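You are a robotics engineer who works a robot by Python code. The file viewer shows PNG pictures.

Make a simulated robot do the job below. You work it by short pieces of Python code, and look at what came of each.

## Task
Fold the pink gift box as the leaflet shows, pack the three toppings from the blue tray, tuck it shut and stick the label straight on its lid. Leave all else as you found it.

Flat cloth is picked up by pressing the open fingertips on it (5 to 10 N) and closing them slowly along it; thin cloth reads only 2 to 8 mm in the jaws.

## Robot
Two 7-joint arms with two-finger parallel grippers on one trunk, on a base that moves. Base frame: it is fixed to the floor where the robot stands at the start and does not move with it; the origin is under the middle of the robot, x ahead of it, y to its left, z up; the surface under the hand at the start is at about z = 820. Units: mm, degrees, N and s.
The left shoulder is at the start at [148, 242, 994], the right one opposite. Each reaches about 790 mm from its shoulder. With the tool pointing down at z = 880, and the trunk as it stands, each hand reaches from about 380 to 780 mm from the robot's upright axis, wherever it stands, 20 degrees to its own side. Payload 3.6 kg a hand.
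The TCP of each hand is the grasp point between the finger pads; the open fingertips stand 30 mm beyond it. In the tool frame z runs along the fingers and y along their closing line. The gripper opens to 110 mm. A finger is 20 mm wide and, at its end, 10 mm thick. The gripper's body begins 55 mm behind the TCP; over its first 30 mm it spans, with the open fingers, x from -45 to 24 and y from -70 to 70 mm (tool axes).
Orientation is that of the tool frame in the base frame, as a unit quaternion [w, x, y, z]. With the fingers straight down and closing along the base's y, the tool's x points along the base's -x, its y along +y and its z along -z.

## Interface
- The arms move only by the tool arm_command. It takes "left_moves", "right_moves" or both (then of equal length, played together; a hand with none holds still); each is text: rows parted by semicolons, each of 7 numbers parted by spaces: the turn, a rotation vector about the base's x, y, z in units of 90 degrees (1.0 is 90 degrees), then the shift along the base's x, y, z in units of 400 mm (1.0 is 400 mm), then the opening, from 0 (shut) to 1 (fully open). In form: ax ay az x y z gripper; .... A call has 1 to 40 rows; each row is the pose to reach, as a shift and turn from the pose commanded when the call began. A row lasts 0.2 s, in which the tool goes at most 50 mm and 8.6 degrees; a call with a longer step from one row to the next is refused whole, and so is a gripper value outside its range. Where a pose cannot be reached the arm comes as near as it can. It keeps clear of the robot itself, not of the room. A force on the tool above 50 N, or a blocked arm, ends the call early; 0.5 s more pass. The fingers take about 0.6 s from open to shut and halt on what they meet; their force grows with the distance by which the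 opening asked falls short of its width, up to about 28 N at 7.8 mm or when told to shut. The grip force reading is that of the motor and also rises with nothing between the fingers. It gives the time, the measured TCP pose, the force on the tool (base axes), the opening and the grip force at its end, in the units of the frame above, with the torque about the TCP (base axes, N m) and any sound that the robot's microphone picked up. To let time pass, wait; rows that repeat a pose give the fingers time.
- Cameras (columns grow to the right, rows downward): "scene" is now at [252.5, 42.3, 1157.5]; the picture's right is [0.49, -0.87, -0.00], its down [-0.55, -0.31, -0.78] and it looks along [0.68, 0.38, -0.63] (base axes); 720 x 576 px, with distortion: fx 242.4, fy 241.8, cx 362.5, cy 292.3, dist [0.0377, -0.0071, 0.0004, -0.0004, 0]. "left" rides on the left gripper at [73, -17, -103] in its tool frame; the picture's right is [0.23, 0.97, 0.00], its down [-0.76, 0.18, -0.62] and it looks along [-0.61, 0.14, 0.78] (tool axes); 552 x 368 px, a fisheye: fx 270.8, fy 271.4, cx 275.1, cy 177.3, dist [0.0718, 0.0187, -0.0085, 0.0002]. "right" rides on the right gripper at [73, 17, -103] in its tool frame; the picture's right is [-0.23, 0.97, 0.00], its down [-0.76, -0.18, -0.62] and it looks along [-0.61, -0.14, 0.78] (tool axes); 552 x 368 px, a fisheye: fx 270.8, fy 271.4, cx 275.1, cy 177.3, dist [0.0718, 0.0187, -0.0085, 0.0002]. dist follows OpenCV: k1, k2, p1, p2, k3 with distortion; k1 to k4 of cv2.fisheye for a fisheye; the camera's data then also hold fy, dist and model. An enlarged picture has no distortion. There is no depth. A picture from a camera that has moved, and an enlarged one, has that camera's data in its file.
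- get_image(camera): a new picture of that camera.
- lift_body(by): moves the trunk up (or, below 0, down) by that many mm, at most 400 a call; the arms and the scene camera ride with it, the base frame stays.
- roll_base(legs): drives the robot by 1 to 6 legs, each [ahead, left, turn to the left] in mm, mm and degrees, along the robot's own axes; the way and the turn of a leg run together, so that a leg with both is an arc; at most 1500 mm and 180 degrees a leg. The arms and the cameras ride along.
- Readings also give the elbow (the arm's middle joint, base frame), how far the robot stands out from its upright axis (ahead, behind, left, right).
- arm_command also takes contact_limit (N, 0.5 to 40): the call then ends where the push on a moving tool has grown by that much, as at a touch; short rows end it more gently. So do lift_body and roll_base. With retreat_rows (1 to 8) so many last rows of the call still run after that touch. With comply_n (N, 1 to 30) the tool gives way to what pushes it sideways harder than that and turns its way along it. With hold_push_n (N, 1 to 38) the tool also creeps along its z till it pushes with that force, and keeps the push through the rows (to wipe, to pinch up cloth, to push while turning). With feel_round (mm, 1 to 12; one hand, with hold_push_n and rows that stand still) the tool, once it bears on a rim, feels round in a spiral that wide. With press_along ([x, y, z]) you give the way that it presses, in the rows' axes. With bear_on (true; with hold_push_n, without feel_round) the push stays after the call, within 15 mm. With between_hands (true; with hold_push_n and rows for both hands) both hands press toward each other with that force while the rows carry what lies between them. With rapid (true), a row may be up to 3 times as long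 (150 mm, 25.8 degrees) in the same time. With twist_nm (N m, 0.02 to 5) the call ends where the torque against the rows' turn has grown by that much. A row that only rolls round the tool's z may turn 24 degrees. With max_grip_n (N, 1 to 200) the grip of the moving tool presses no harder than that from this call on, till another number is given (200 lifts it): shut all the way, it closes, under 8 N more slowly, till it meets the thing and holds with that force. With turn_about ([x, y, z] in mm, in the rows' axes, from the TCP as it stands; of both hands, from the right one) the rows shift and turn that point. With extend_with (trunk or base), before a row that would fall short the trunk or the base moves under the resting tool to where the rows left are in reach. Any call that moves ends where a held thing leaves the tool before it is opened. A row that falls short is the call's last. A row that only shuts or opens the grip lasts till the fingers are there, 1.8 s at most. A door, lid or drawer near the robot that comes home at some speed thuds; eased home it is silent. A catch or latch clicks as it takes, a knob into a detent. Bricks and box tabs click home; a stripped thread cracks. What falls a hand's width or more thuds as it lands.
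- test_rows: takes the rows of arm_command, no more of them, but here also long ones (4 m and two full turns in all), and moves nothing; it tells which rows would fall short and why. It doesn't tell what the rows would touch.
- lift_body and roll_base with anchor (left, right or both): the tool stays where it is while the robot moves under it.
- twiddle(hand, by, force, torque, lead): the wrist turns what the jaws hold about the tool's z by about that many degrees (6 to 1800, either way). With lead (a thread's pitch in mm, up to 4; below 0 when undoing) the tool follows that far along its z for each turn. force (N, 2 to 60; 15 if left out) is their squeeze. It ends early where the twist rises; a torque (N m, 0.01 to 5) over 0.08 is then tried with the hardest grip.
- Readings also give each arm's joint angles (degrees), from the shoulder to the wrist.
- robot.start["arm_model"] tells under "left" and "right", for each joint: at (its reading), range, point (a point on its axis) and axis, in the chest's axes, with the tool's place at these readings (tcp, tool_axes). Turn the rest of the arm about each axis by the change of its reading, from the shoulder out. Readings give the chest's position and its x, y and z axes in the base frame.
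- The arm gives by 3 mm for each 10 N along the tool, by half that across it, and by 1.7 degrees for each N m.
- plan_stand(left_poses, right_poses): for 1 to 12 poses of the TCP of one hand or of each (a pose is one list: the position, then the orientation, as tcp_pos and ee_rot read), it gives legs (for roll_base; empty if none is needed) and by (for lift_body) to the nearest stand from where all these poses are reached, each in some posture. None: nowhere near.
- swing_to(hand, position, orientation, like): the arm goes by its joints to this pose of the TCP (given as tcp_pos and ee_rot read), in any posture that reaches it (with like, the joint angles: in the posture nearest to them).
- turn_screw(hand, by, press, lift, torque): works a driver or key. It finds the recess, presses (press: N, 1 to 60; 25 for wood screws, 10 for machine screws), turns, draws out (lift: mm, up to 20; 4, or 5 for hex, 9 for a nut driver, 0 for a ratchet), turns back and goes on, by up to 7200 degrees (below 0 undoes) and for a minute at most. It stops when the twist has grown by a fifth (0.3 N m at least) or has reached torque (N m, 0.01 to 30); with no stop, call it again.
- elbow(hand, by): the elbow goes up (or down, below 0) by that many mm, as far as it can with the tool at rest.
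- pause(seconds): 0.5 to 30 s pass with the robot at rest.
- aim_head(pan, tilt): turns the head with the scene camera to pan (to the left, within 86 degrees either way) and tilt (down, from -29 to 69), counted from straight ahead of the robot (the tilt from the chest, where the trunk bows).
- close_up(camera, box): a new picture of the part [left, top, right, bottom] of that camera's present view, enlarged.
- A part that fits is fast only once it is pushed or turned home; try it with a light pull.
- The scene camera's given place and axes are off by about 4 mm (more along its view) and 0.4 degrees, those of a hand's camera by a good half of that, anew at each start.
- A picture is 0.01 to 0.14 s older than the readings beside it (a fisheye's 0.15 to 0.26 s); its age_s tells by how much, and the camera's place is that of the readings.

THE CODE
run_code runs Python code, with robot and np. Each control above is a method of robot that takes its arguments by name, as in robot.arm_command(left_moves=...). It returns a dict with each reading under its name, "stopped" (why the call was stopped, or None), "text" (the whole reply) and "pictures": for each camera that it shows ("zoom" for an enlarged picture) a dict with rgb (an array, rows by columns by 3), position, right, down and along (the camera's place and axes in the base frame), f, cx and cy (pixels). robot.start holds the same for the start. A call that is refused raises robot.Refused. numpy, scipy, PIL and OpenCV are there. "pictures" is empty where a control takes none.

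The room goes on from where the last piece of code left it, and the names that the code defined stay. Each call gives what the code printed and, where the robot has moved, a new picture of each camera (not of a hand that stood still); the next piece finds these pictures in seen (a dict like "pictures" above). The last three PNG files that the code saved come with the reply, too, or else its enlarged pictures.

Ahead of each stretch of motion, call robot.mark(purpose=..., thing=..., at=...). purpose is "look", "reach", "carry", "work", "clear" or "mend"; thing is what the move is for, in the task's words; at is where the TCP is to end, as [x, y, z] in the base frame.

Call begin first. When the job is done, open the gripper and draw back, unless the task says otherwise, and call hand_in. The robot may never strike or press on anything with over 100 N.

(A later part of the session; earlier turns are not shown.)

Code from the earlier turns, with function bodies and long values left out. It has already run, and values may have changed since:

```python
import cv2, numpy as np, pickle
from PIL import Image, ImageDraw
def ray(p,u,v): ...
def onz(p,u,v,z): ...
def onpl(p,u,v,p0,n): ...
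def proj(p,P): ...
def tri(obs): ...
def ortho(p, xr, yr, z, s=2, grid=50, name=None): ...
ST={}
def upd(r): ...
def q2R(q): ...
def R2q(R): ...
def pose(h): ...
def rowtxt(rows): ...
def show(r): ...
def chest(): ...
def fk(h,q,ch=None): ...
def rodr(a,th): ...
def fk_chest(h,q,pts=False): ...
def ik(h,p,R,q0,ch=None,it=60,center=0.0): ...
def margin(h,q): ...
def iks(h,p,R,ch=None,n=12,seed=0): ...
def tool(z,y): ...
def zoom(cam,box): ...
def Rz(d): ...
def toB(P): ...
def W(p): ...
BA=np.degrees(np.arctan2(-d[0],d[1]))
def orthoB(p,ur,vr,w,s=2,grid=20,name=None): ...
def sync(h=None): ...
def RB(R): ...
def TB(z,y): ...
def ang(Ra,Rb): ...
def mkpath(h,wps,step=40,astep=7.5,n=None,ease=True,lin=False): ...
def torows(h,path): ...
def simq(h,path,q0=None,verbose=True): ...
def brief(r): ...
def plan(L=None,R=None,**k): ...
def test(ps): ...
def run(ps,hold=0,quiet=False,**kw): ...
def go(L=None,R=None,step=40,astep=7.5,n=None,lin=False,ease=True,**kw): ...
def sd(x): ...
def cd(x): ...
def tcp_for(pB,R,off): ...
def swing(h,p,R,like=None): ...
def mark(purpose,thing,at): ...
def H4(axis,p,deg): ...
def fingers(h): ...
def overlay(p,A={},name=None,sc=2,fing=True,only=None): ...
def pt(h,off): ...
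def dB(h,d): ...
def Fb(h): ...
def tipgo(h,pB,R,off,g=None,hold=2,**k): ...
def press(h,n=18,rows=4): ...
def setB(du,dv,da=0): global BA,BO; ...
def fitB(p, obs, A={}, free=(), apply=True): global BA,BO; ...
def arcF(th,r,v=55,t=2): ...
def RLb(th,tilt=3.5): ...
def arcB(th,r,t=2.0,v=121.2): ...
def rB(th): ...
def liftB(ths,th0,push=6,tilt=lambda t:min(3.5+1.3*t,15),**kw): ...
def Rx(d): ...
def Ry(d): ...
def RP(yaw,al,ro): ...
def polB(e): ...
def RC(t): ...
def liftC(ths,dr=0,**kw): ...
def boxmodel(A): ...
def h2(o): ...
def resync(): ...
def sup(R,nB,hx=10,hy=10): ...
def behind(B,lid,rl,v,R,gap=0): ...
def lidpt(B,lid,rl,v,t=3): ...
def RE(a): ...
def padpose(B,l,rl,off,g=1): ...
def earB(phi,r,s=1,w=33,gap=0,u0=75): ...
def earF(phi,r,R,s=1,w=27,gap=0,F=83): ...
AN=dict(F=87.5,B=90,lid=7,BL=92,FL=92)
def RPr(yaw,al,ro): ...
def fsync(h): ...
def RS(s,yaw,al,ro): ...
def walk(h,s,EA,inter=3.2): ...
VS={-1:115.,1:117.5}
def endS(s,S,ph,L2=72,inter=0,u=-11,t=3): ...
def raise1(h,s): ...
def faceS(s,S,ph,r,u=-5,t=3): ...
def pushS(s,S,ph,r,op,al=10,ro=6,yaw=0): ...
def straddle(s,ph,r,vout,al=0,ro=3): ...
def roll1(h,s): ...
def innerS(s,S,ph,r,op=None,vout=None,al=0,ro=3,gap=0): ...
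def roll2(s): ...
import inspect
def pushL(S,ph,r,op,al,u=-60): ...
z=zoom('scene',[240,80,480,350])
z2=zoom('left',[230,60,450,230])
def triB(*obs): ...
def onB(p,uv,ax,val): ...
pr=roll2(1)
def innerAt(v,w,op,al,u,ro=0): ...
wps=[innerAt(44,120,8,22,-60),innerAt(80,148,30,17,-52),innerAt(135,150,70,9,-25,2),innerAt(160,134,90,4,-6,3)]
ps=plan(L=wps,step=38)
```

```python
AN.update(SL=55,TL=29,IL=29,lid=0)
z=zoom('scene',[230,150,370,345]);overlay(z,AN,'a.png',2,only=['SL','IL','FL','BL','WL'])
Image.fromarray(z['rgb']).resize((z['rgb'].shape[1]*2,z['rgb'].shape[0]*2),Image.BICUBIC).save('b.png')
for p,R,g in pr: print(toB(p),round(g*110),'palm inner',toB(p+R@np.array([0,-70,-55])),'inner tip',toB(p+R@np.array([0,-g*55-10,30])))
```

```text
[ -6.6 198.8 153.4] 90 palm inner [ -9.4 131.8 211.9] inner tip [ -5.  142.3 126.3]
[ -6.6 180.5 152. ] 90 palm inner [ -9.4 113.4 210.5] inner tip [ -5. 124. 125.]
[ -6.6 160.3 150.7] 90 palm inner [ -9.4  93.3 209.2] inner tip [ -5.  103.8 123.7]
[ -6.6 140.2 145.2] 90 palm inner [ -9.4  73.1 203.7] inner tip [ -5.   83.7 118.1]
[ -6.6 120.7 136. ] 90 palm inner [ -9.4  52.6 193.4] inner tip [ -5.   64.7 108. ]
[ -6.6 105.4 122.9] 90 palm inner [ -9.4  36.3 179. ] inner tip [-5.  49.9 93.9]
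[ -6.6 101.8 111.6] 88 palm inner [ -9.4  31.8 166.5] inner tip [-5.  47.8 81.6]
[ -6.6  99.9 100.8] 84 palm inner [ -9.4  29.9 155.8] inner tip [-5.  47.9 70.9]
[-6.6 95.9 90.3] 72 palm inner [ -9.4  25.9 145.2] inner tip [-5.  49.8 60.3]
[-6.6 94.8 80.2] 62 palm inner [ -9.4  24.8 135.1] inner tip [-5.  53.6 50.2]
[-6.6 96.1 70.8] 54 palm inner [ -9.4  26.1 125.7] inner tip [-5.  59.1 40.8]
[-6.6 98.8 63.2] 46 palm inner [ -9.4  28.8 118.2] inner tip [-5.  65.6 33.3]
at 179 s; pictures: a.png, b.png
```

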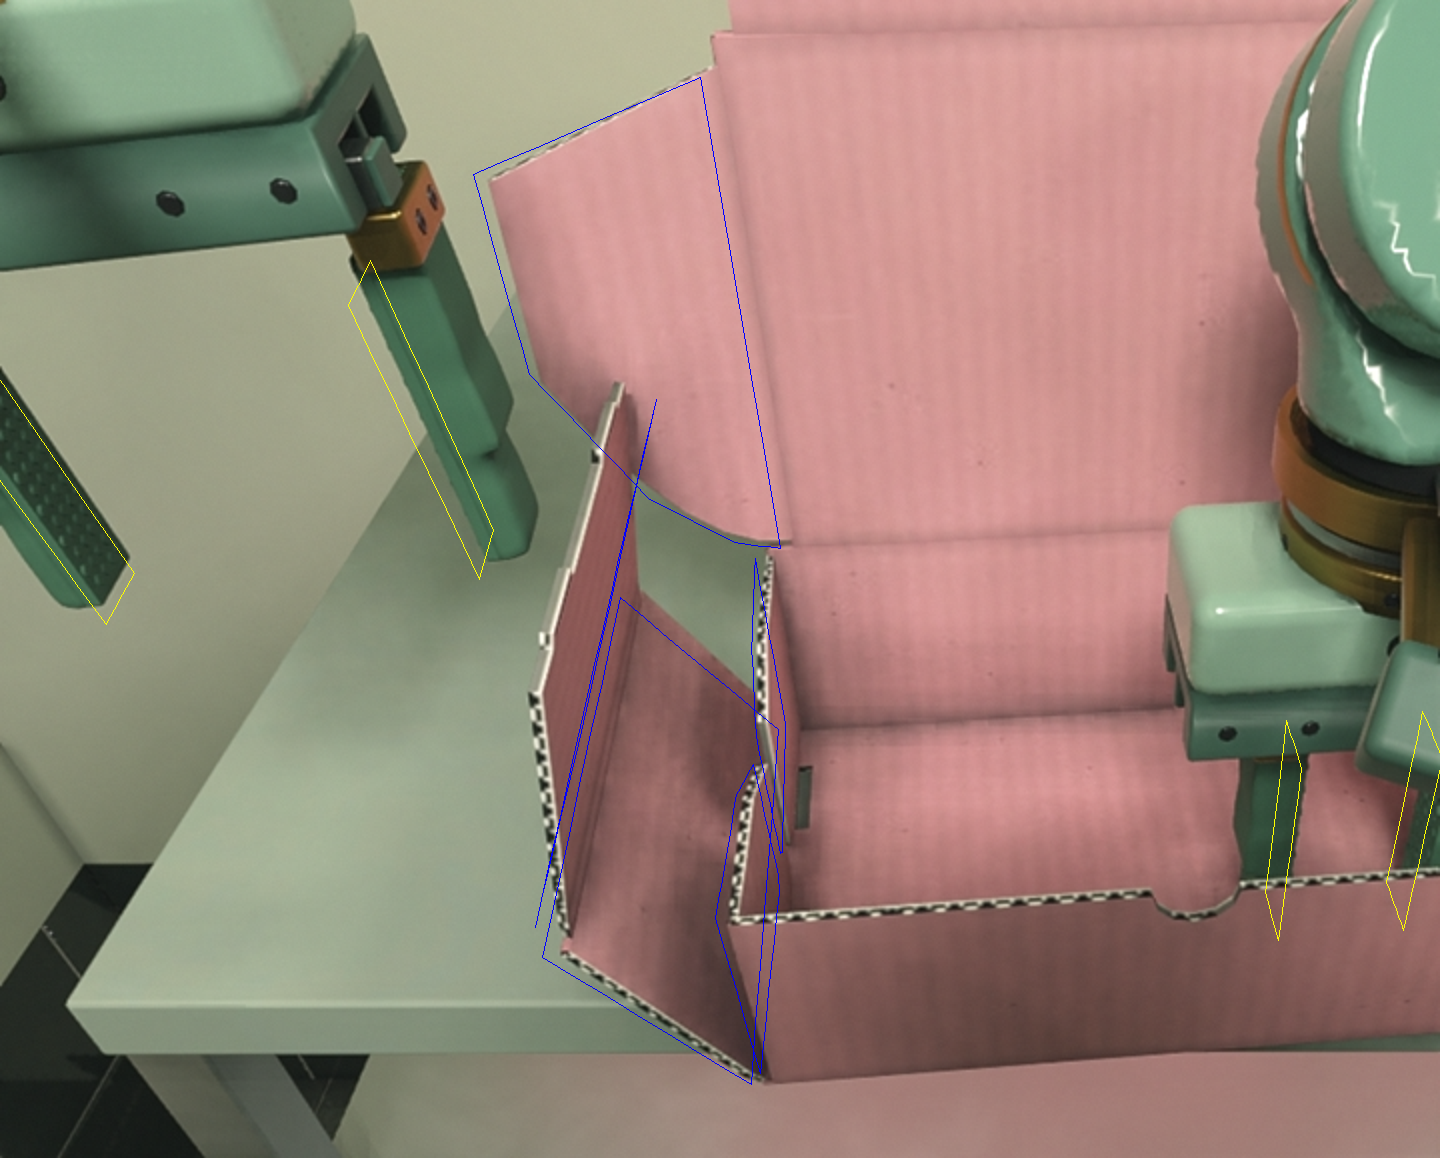

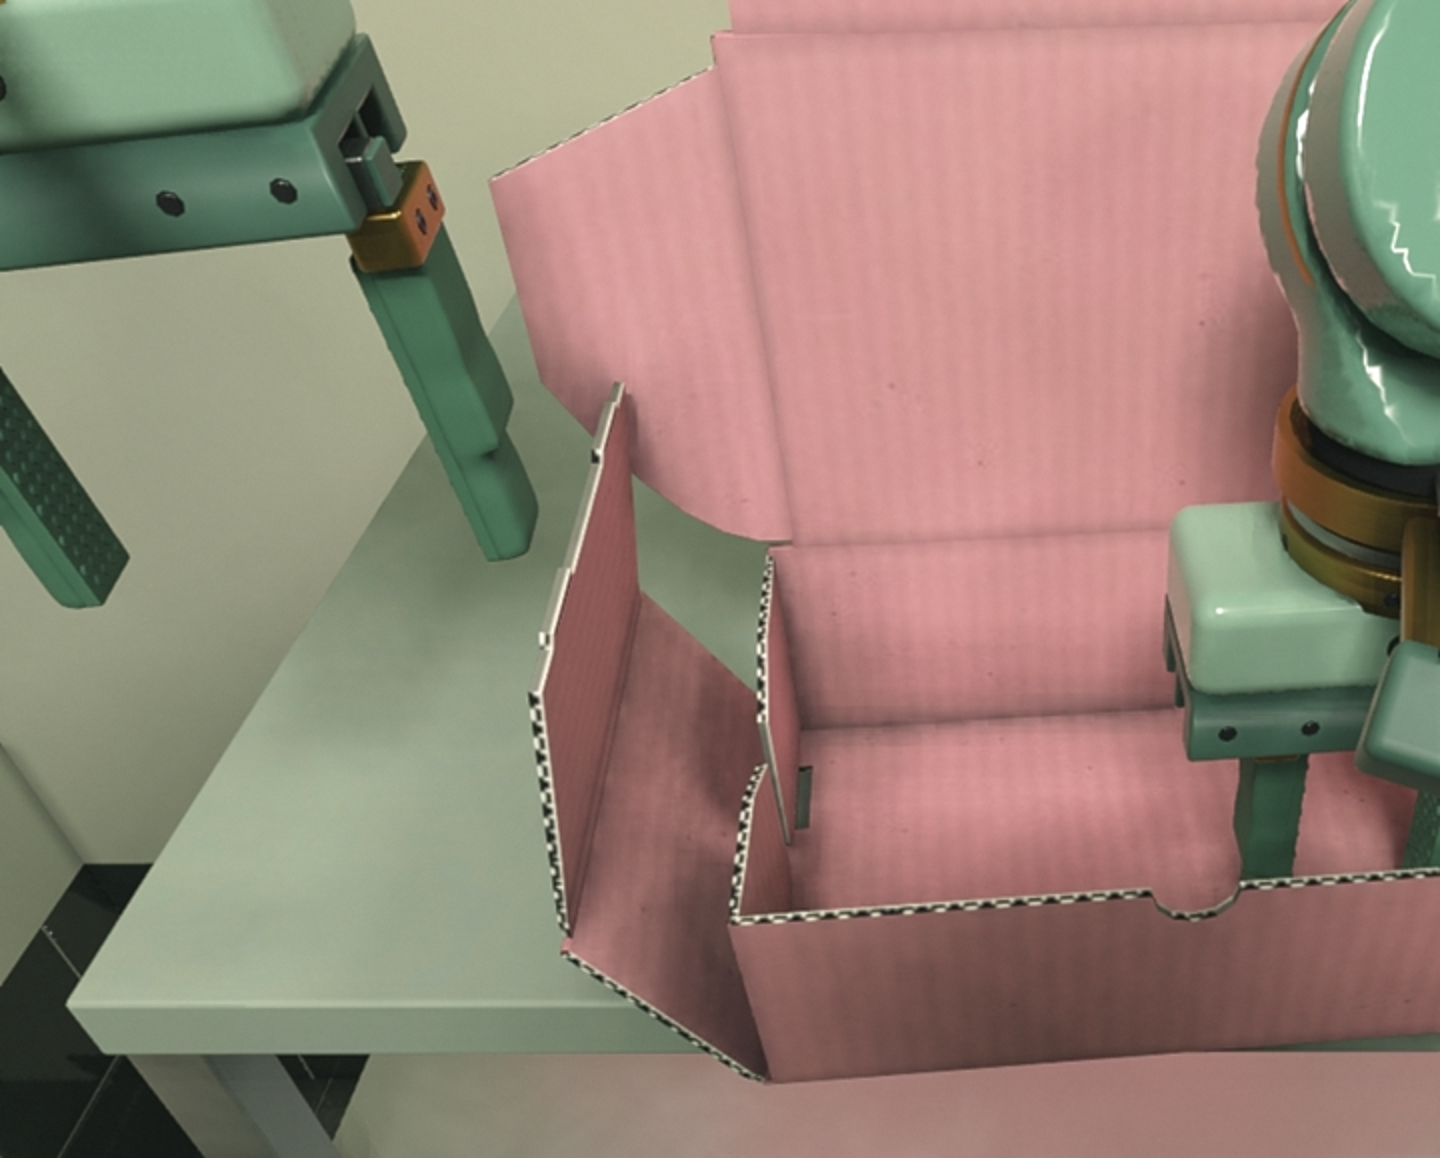

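```python
path=roll2(1)
path[0]=innerS(1,55,52,57,90,al=3,gap=3)
test({'left':path})
mark('work','pink gift box (roll the left inner panel over)',path[-1][0])
r=run({'left':path},hold=1)
```

```text
left sim: err 0.0 minmargin 15 jump 4 [ 124.   24.  -94.   96.  134. -109.  112.] elbow [-109.  373.  246.]
12 rows: every row is in reach
t 182.2 stopped: None
  left B [-8.3 96.3 63. ] cmdB [-6.6 98.8 63.2] rotErr 0.3 F [-0.4 -2.3  0. ] T [-119.  -15.   40.] op 47.2 gf 0.8 q [125, 24, -96, 96, 134, -107, 111]
  right B [-28.5 -57.4  33.2] cmdB [-27.8 -57.5  31.7] rotErr 0.2 F [-1.4 -1.2 25.5] T [39. 32. 30.] op 38.8 gf 0.2 q [124, 23, -99, 96, 134, -103, 97]
  >> left joints allow a turn about the tool's z of: [320.0, -100.0]
at 182 s; pictures: scene, left
```

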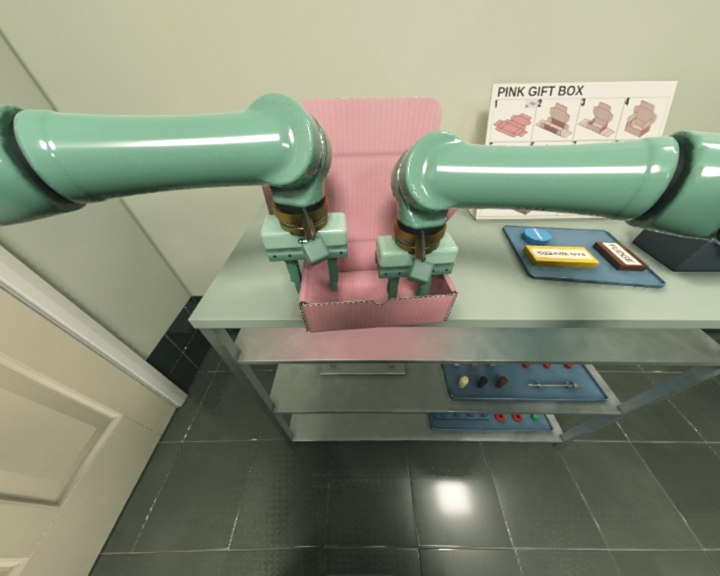

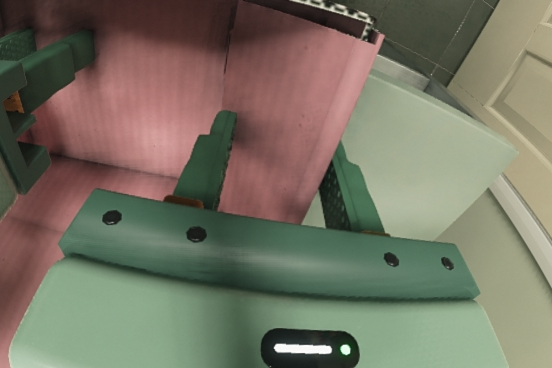

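```python
def pinchL(v,w,op,al=0,ro=3):
    R=RS(1,0,al,ro);return (W([-6.6,v,w]),R,op/110)
path=[pinchL(103.5,60.5,37),pinchL(107.5,60,28,-0.5),pinchL(110.5,60,20,-1),pinchL(112.5,60.5,13,-1.5),pinchL(113.5,61,6,-1.5),pinchL(113.5,61.5,0,-1.5)]
mark('work','pink gift box (pinch the left double wall)',path[-1][0])
r=run({'left':path},hold=2)
z=zoom('left',[180,0,440,230]);z2=zoom('scene',[260,220,380,345])
```

```text
t 184.6 stopped: None
  left B [ -7.4 112.4  63.3] cmdB [ -6.6 113.5  61.5] rotErr 0.9 F [-0.7 -2.8  6.1] T [-346. -106.  -20.] op 8.7 gf 27.9 q [126, 26, -96, 98, 135, -108, 111]
  right B [-29.7 -56.7  32.3] cmdB [-27.8 -57.5  31.7] rotErr 0.2 F [-0.2  0.6 27.2] T [ 40.  12. 150.] op 39.3 gf 0.0 q [124, 23, -99, 96, 134, -103, 97]
  >> left joints allow a turn about the tool's z of: [320.0, -100.0]
at 185 s; pictures: scene, left, 322_zoom.png, 323_zoom.png
```

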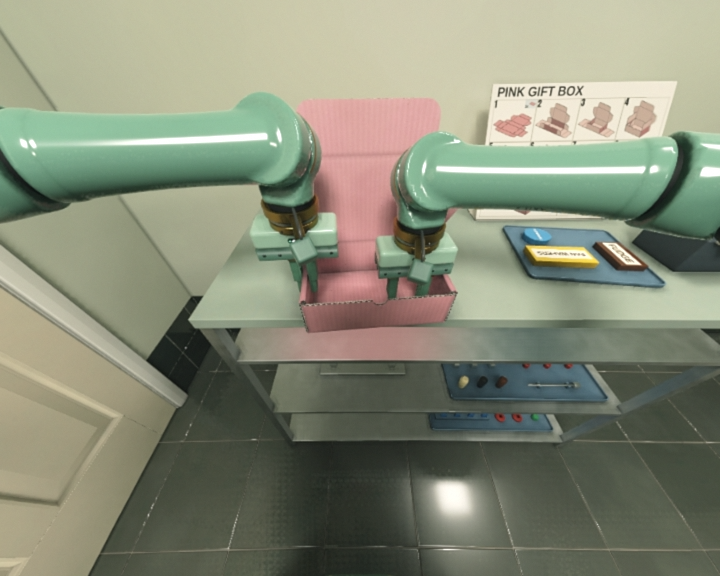

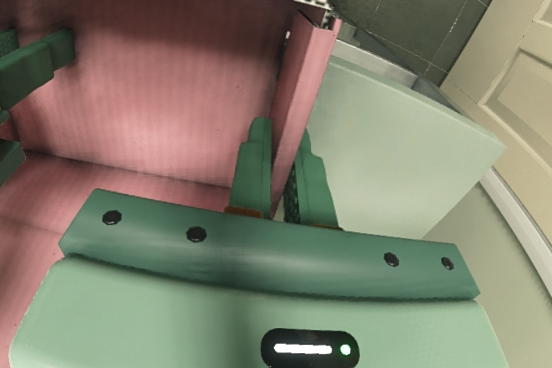

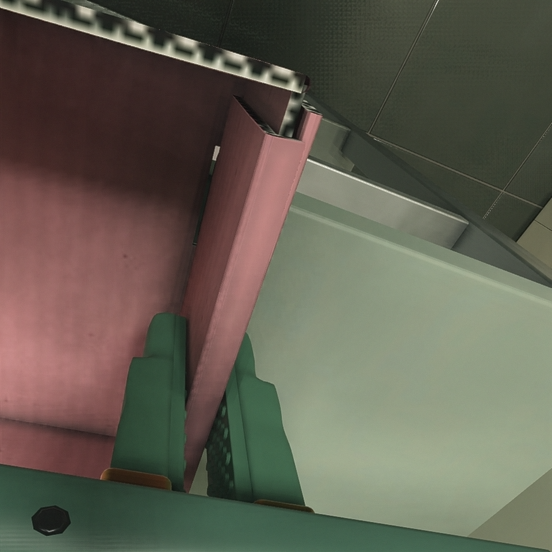

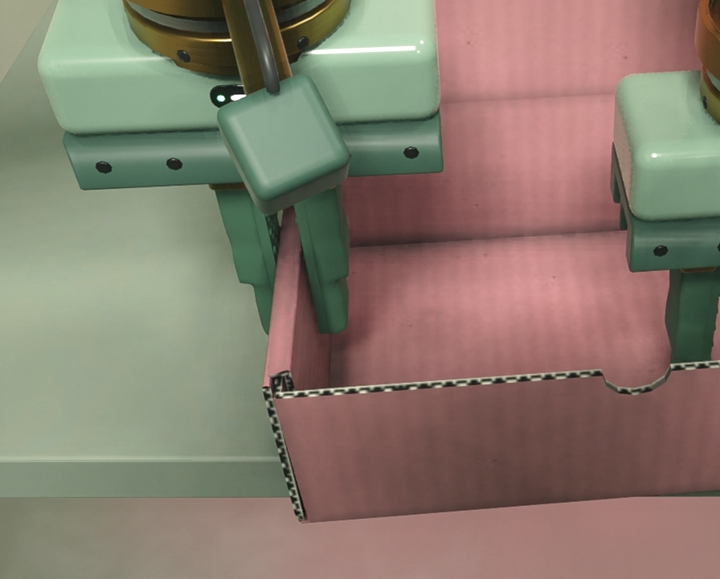

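```python
def big(z,name,sc=2): Image.fromarray(z['rgb']).resize((z['rgb'].shape[1]*sc,z['rgb'].shape[0]*sc),Image.BICUBIC).save(name)
z=zoom('left',[240,10,340,120]);big(z,'a.png')
z2=zoom('right',[452,20,552,230]);big(z2,'b.png')
z3=zoom('scene',[280,255,360,340]);big(z3,'c.png')
```

```text
at 185 s; pictures: a.png, b.png, c.png
```

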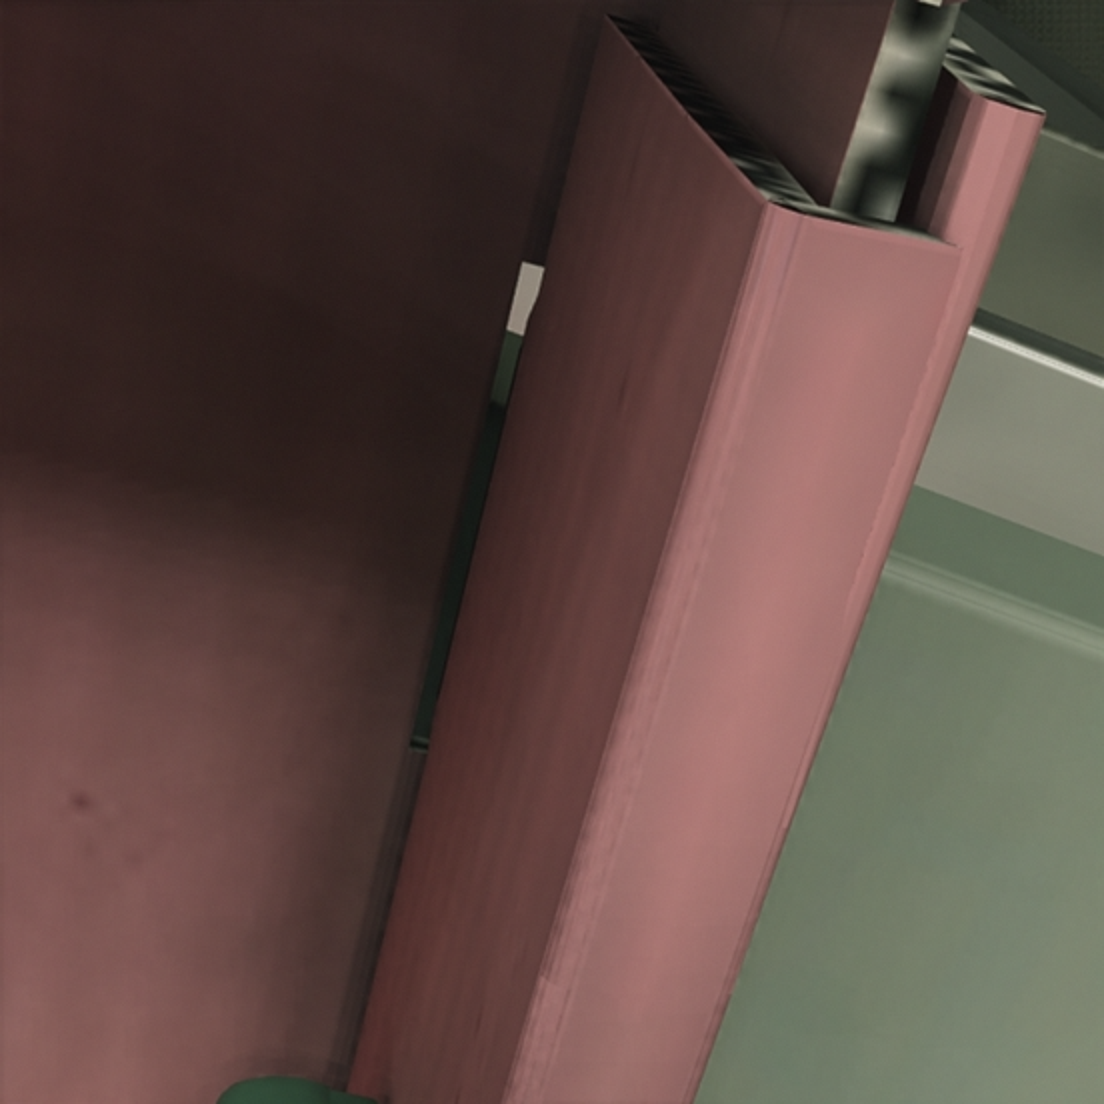

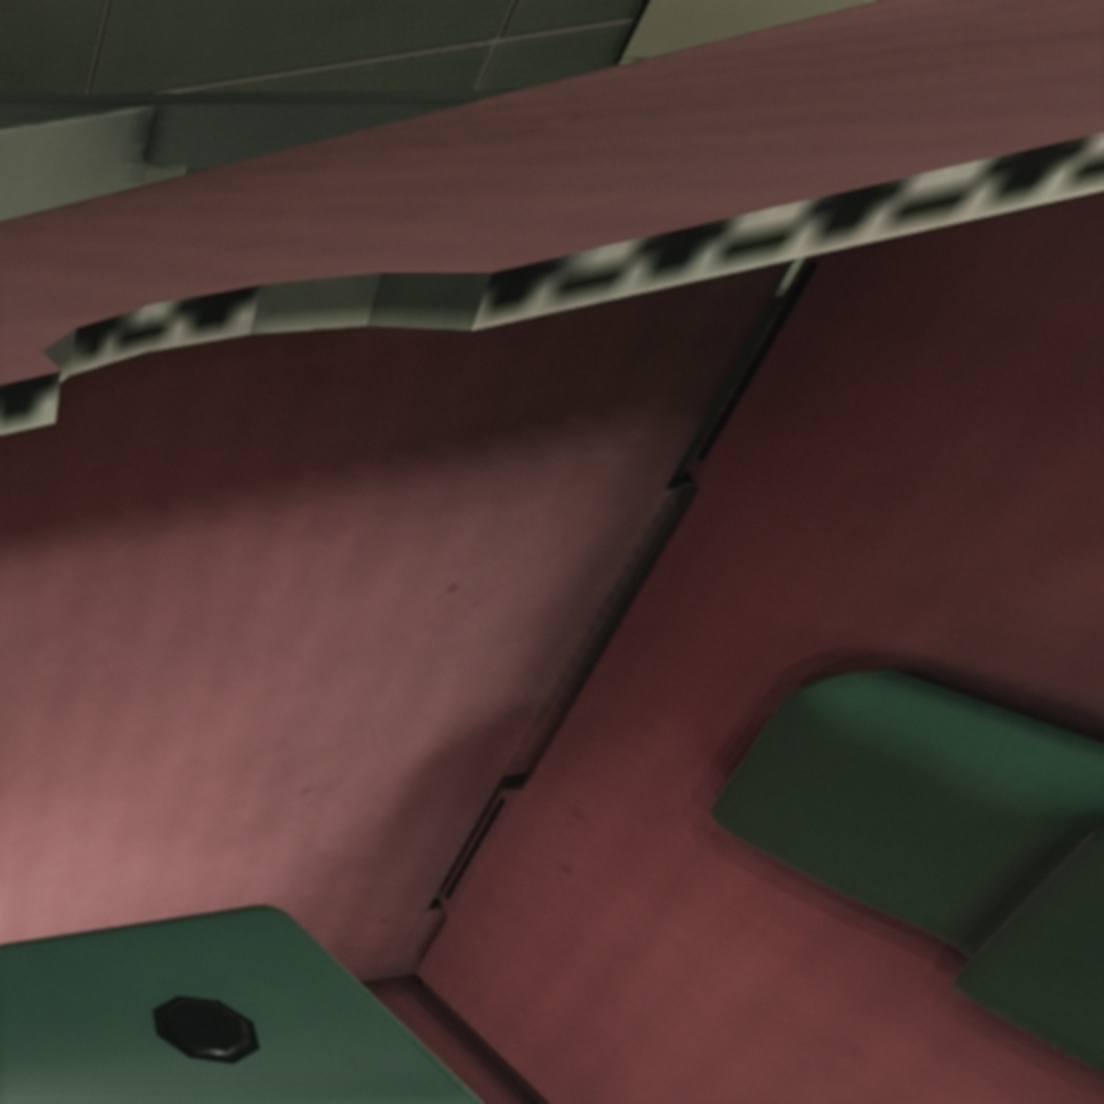

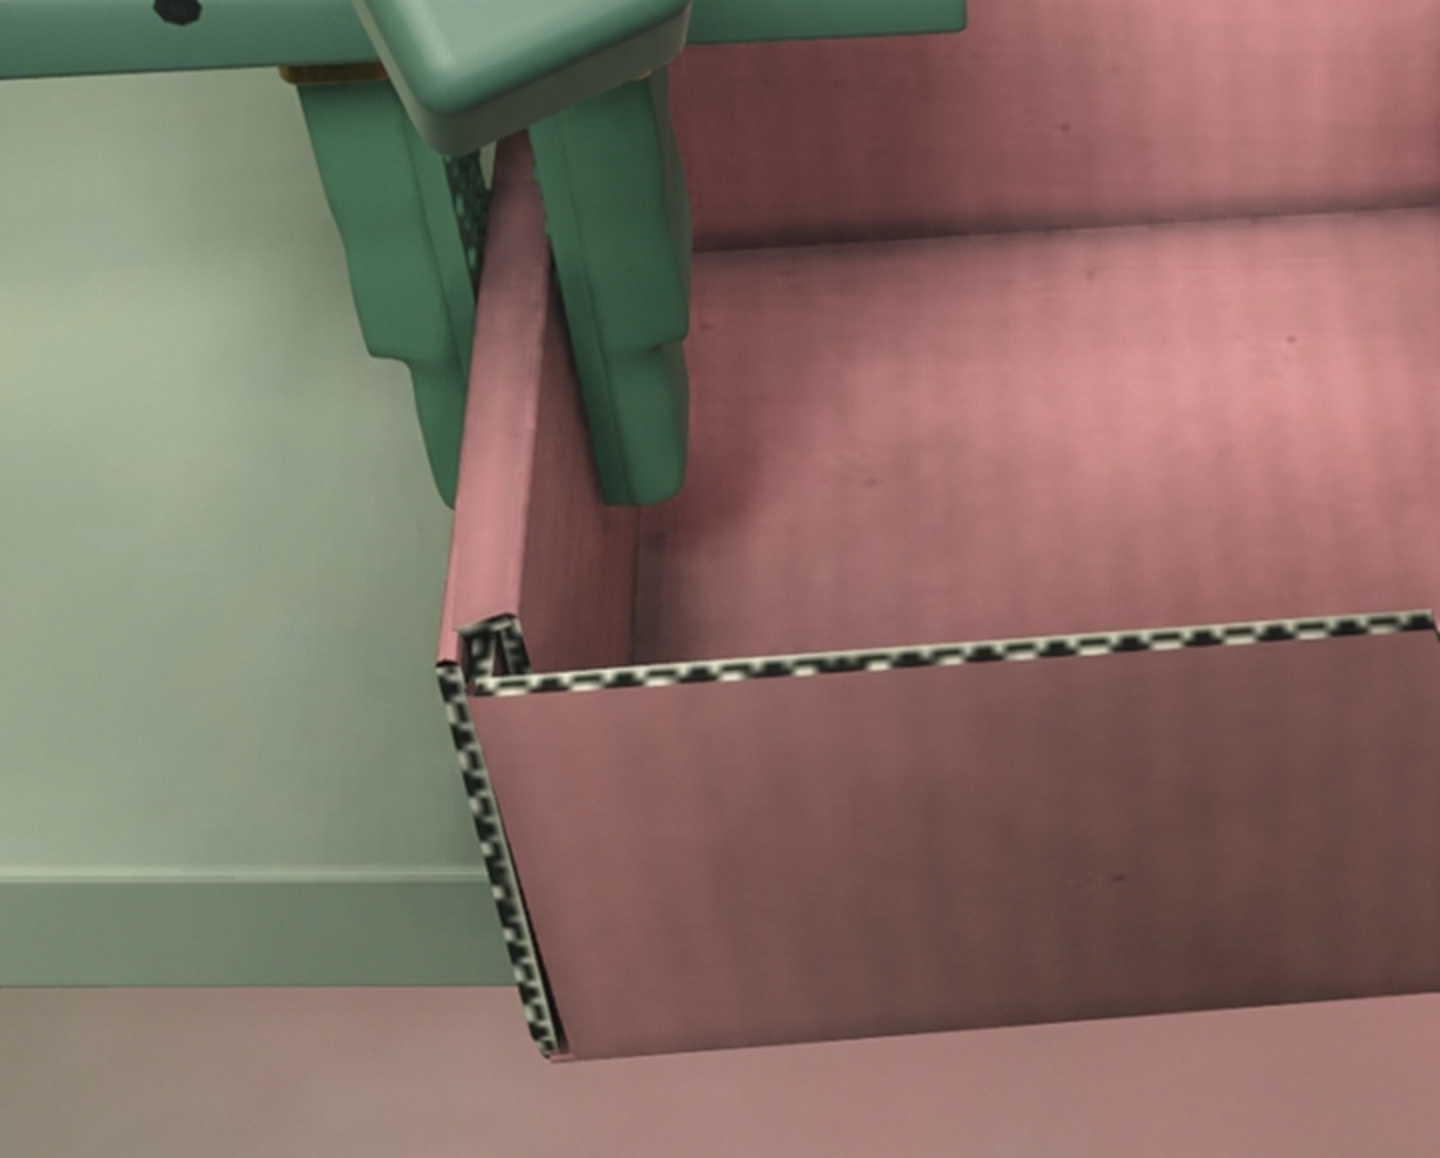

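```python
Rv1=RS(1,0,0,0)
mark('work','pink gift box (press the left tabs home)',W([-5,111.5,101]))
path=[pinchL(112.5,63,20,-1),pinchL(112,66,22,0),(W([-6,112,90]),RS(1,0,0,1.5),22/110),(W([-5,111.5,112]),Rv1,20/110),(W([-5,111.5,114]),Rv1,0),(W([-5,111.5,110]),Rv1,0)]
r=run({'left':path},hold=0,quiet=True);print(toB(pose('left')[0]),Fb('left'),ST['left_opening'],r['stopped'])
z=zoom('left',[200,30,380,210]);big(z,'a.png')
z2=zoom('right',[452,20,552,230]);big(z2,'b.png')
```

```text
[ -4.2 112.2 108.6] [-0.2  0.7  0.9] 0.0 None
at 186 s; pictures: scene, left, a.png, b.png
```

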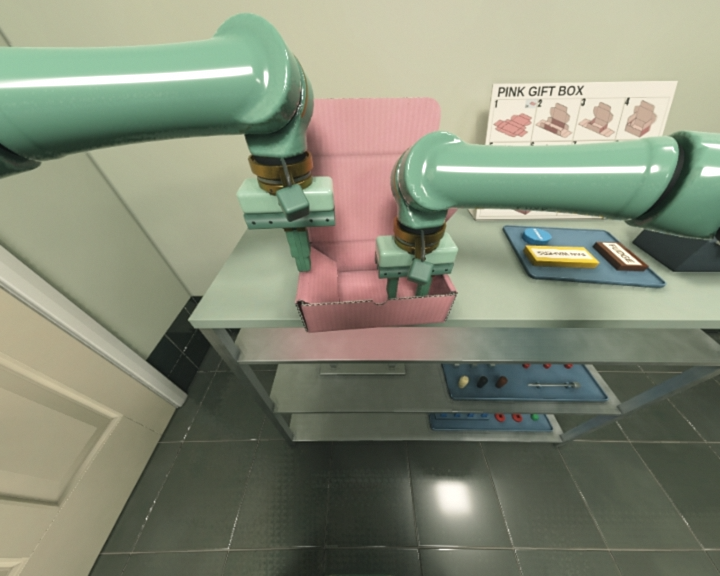

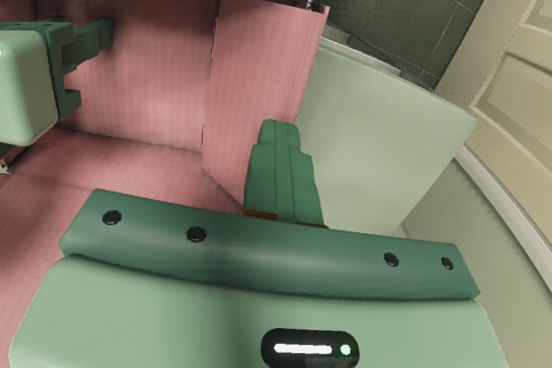

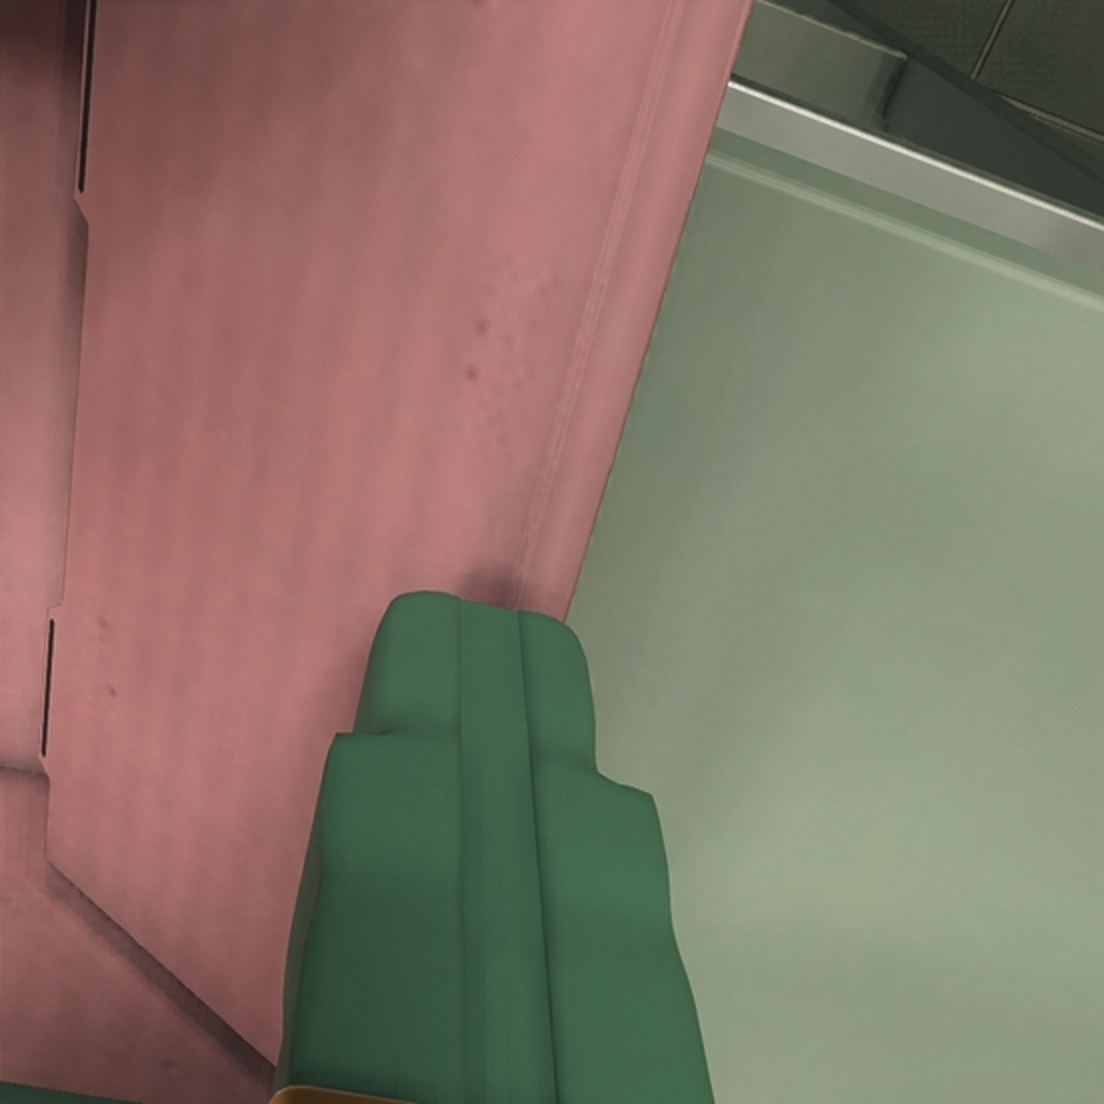

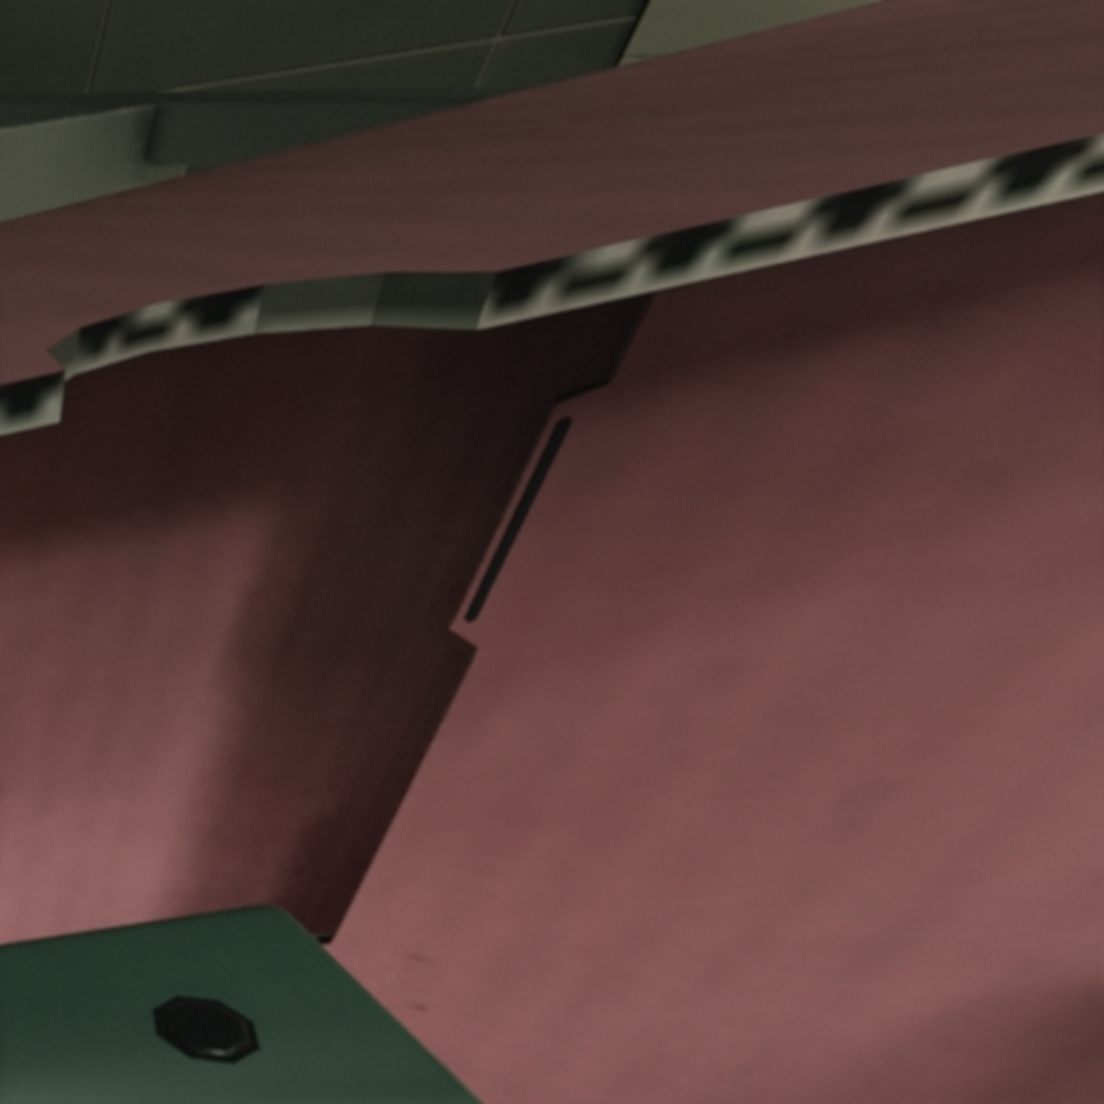

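```python
print(triB((z,(80/2,197/2)),(z2,(555/2,400/2))),triB((z,(50/2,606/2)),(z2,(555/2,400/2))),triB((z,(42/2,762/2)),(z2,(450/2,628/2))))
mark('mend','pink gift box (left inner panel sprang back)',W([-6,110,114]))
path=[(W([-5,111,114]),RS(1,0,0,1),30/110),(W([-6,110,114]),RS(1,0,0,2),60/110),(W([-6.6,109,113]),RS(1,0,0,3),90/110)]
r=run({'left':path},hold=1)
z=zoom('scene',[250,210,370,345]);big(z,'a.png')
```

```text
(array([-42. ,  65.3,  32.7]), [12.0, 12.0]) (array([-25.6,  66. ,  48.9]), [33.6, 33.6]) (array([-0.2, 68.7, 45.7]), [31.2, 31.2])
t 187.1 stopped: None
  left B [ -6.5 109.8 113.3] cmdB [ -6.6 109.  113. ] rotErr 0.5 F [ 0.8 -0.6  0.1] T [-40.  -2.  10.] op 90.5 gf 0.1 q [132, 25, -95, 94, 143, -112, 111]
  right B [-29.5 -56.8  32.3] cmdB [-27.8 -57.5  31.7] rotErr 0.2 F [-0.8 -1.  24.2] T [38. 52. 10.] op 39.6 gf 0.0 q [125, 23, -99, 96, 134, -103, 98]
  >> left joints allow a turn about the tool's z of: [320.0, -100.0]
at 187 s; pictures: scene, left, a.png
```

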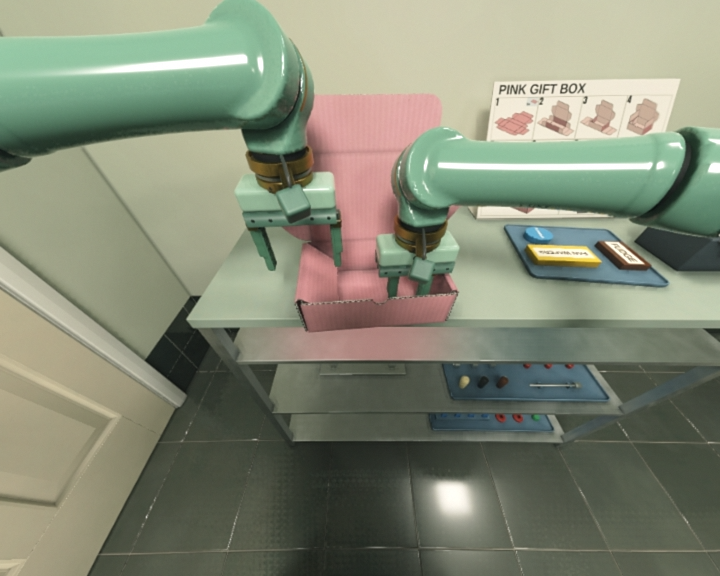

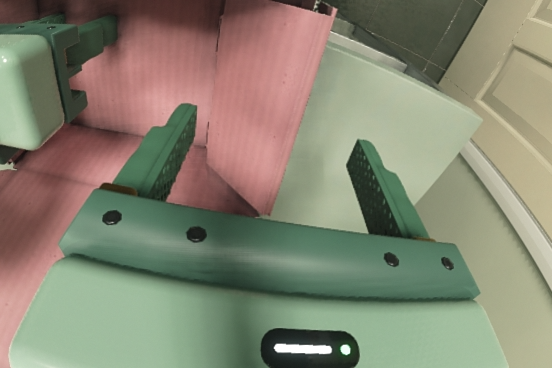

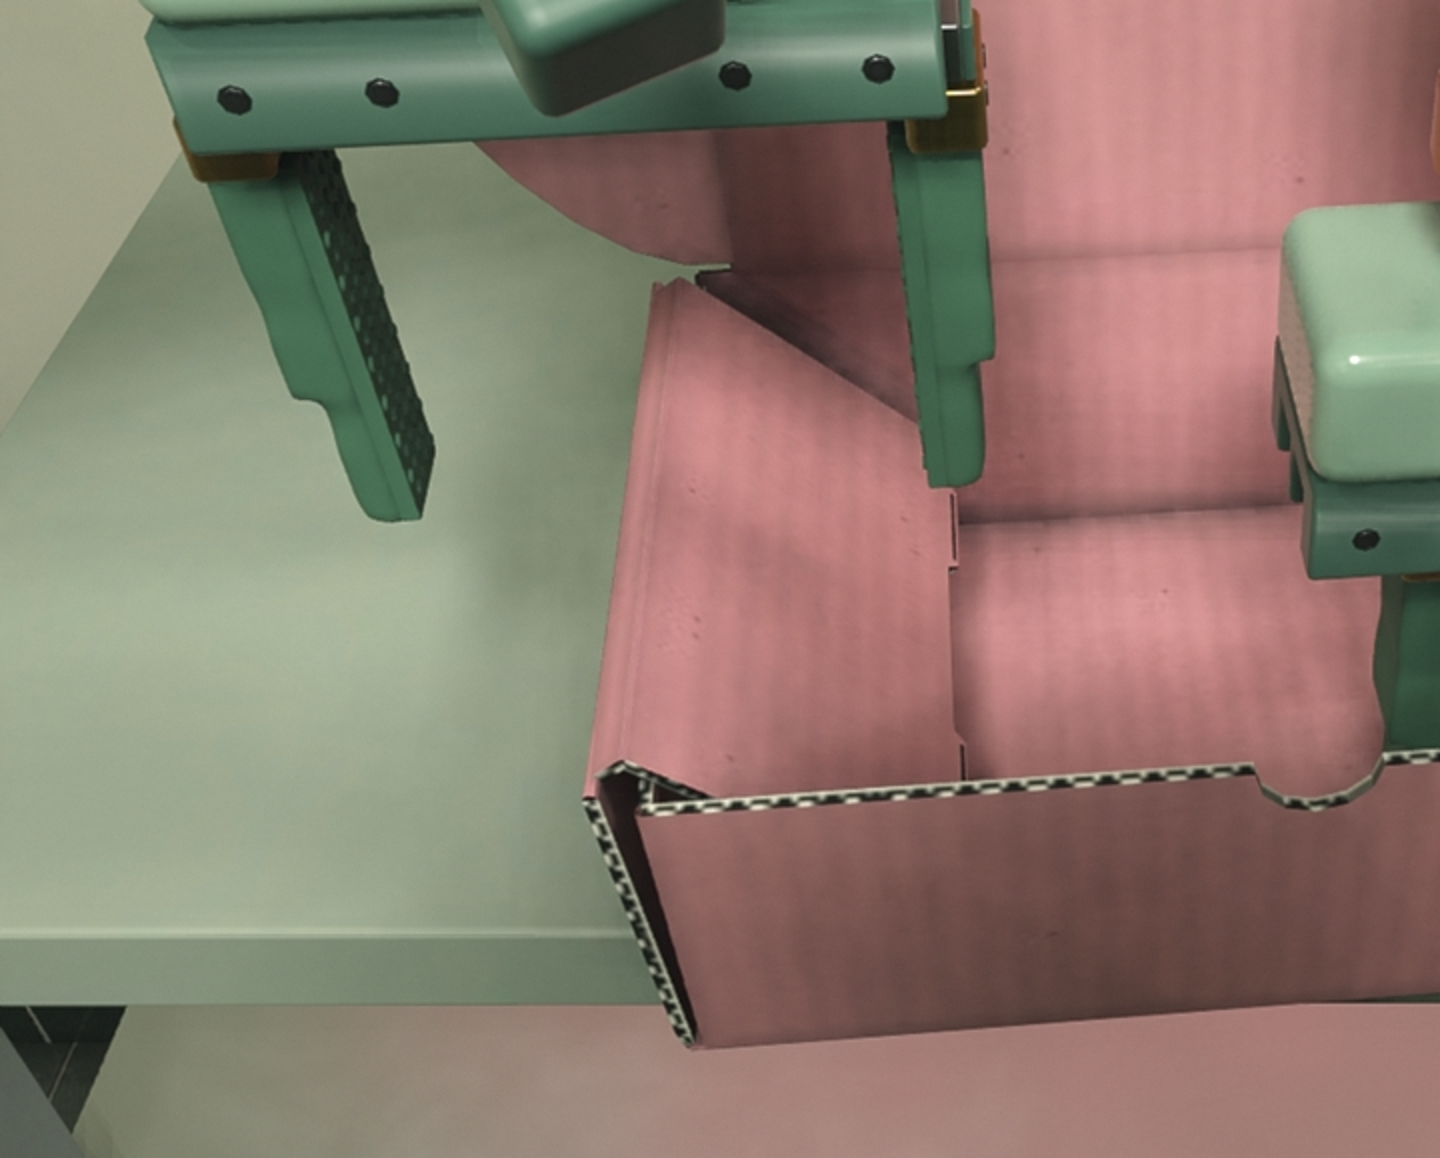

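```python
path=[(W([-6.6,105,92]),RS(1,0,0,3),74/110),innerS(1,90,128,56,vout=130),innerS(1,90,137,57,vout=125),innerS(1,90,146,57,vout=122)]
for p,R,g in path: print(toB(p),g*110)
path+=[pinchL(103.5,60.5,37),pinchL(107.5,60,28,-0.5),pinchL(110.5,60,20,-1),pinchL(112,60.5,13,-1.2),pinchL(112.5,61.5,6,-1.2),pinchL(112.5,62,0,-1.2)]
mark('mend','pink gift box (pinch the left double wall again)',path[-1][0])
r=run({'left':path},hold=1)
z=zoom('left',[240,10,340,120]);big(z,'a.png')
z2=zoom('right',[452,20,552,230]);big(z2,'b.png')
```

```text
[ -6.6 105.   92. ] 74.0
[-6.6 98.5 77.9] 63.02342366379873
[-6.6 98.  69.9] 54.02263388622737
[-6.6 99.4 63.4] 45.16995396444321
t 189.5 stopped: None
  left B [ -6.8 111.9  60.8] cmdB [ -6.6 112.5  62. ] rotErr 0.7 F [-0.6 -2.1 -2. ] T [-304.   87.  -20.] op 8.4 gf 26.7 q [126, 26, -96, 98, 135, -108, 111]
  right B [-29.5 -57.   32.3] cmdB [-27.8 -57.5  31.7] rotErr 0.2 F [-1.4 -1.  27.2] T [20. 11. 10.] op 39.6 gf 0.0 q [125, 23, -99, 96, 134, -103, 98]
  >> left joints allow a turn about the tool's z of: [320.0, -100.0]
at 190 s; pictures: scene, left, a.png, b.png
```

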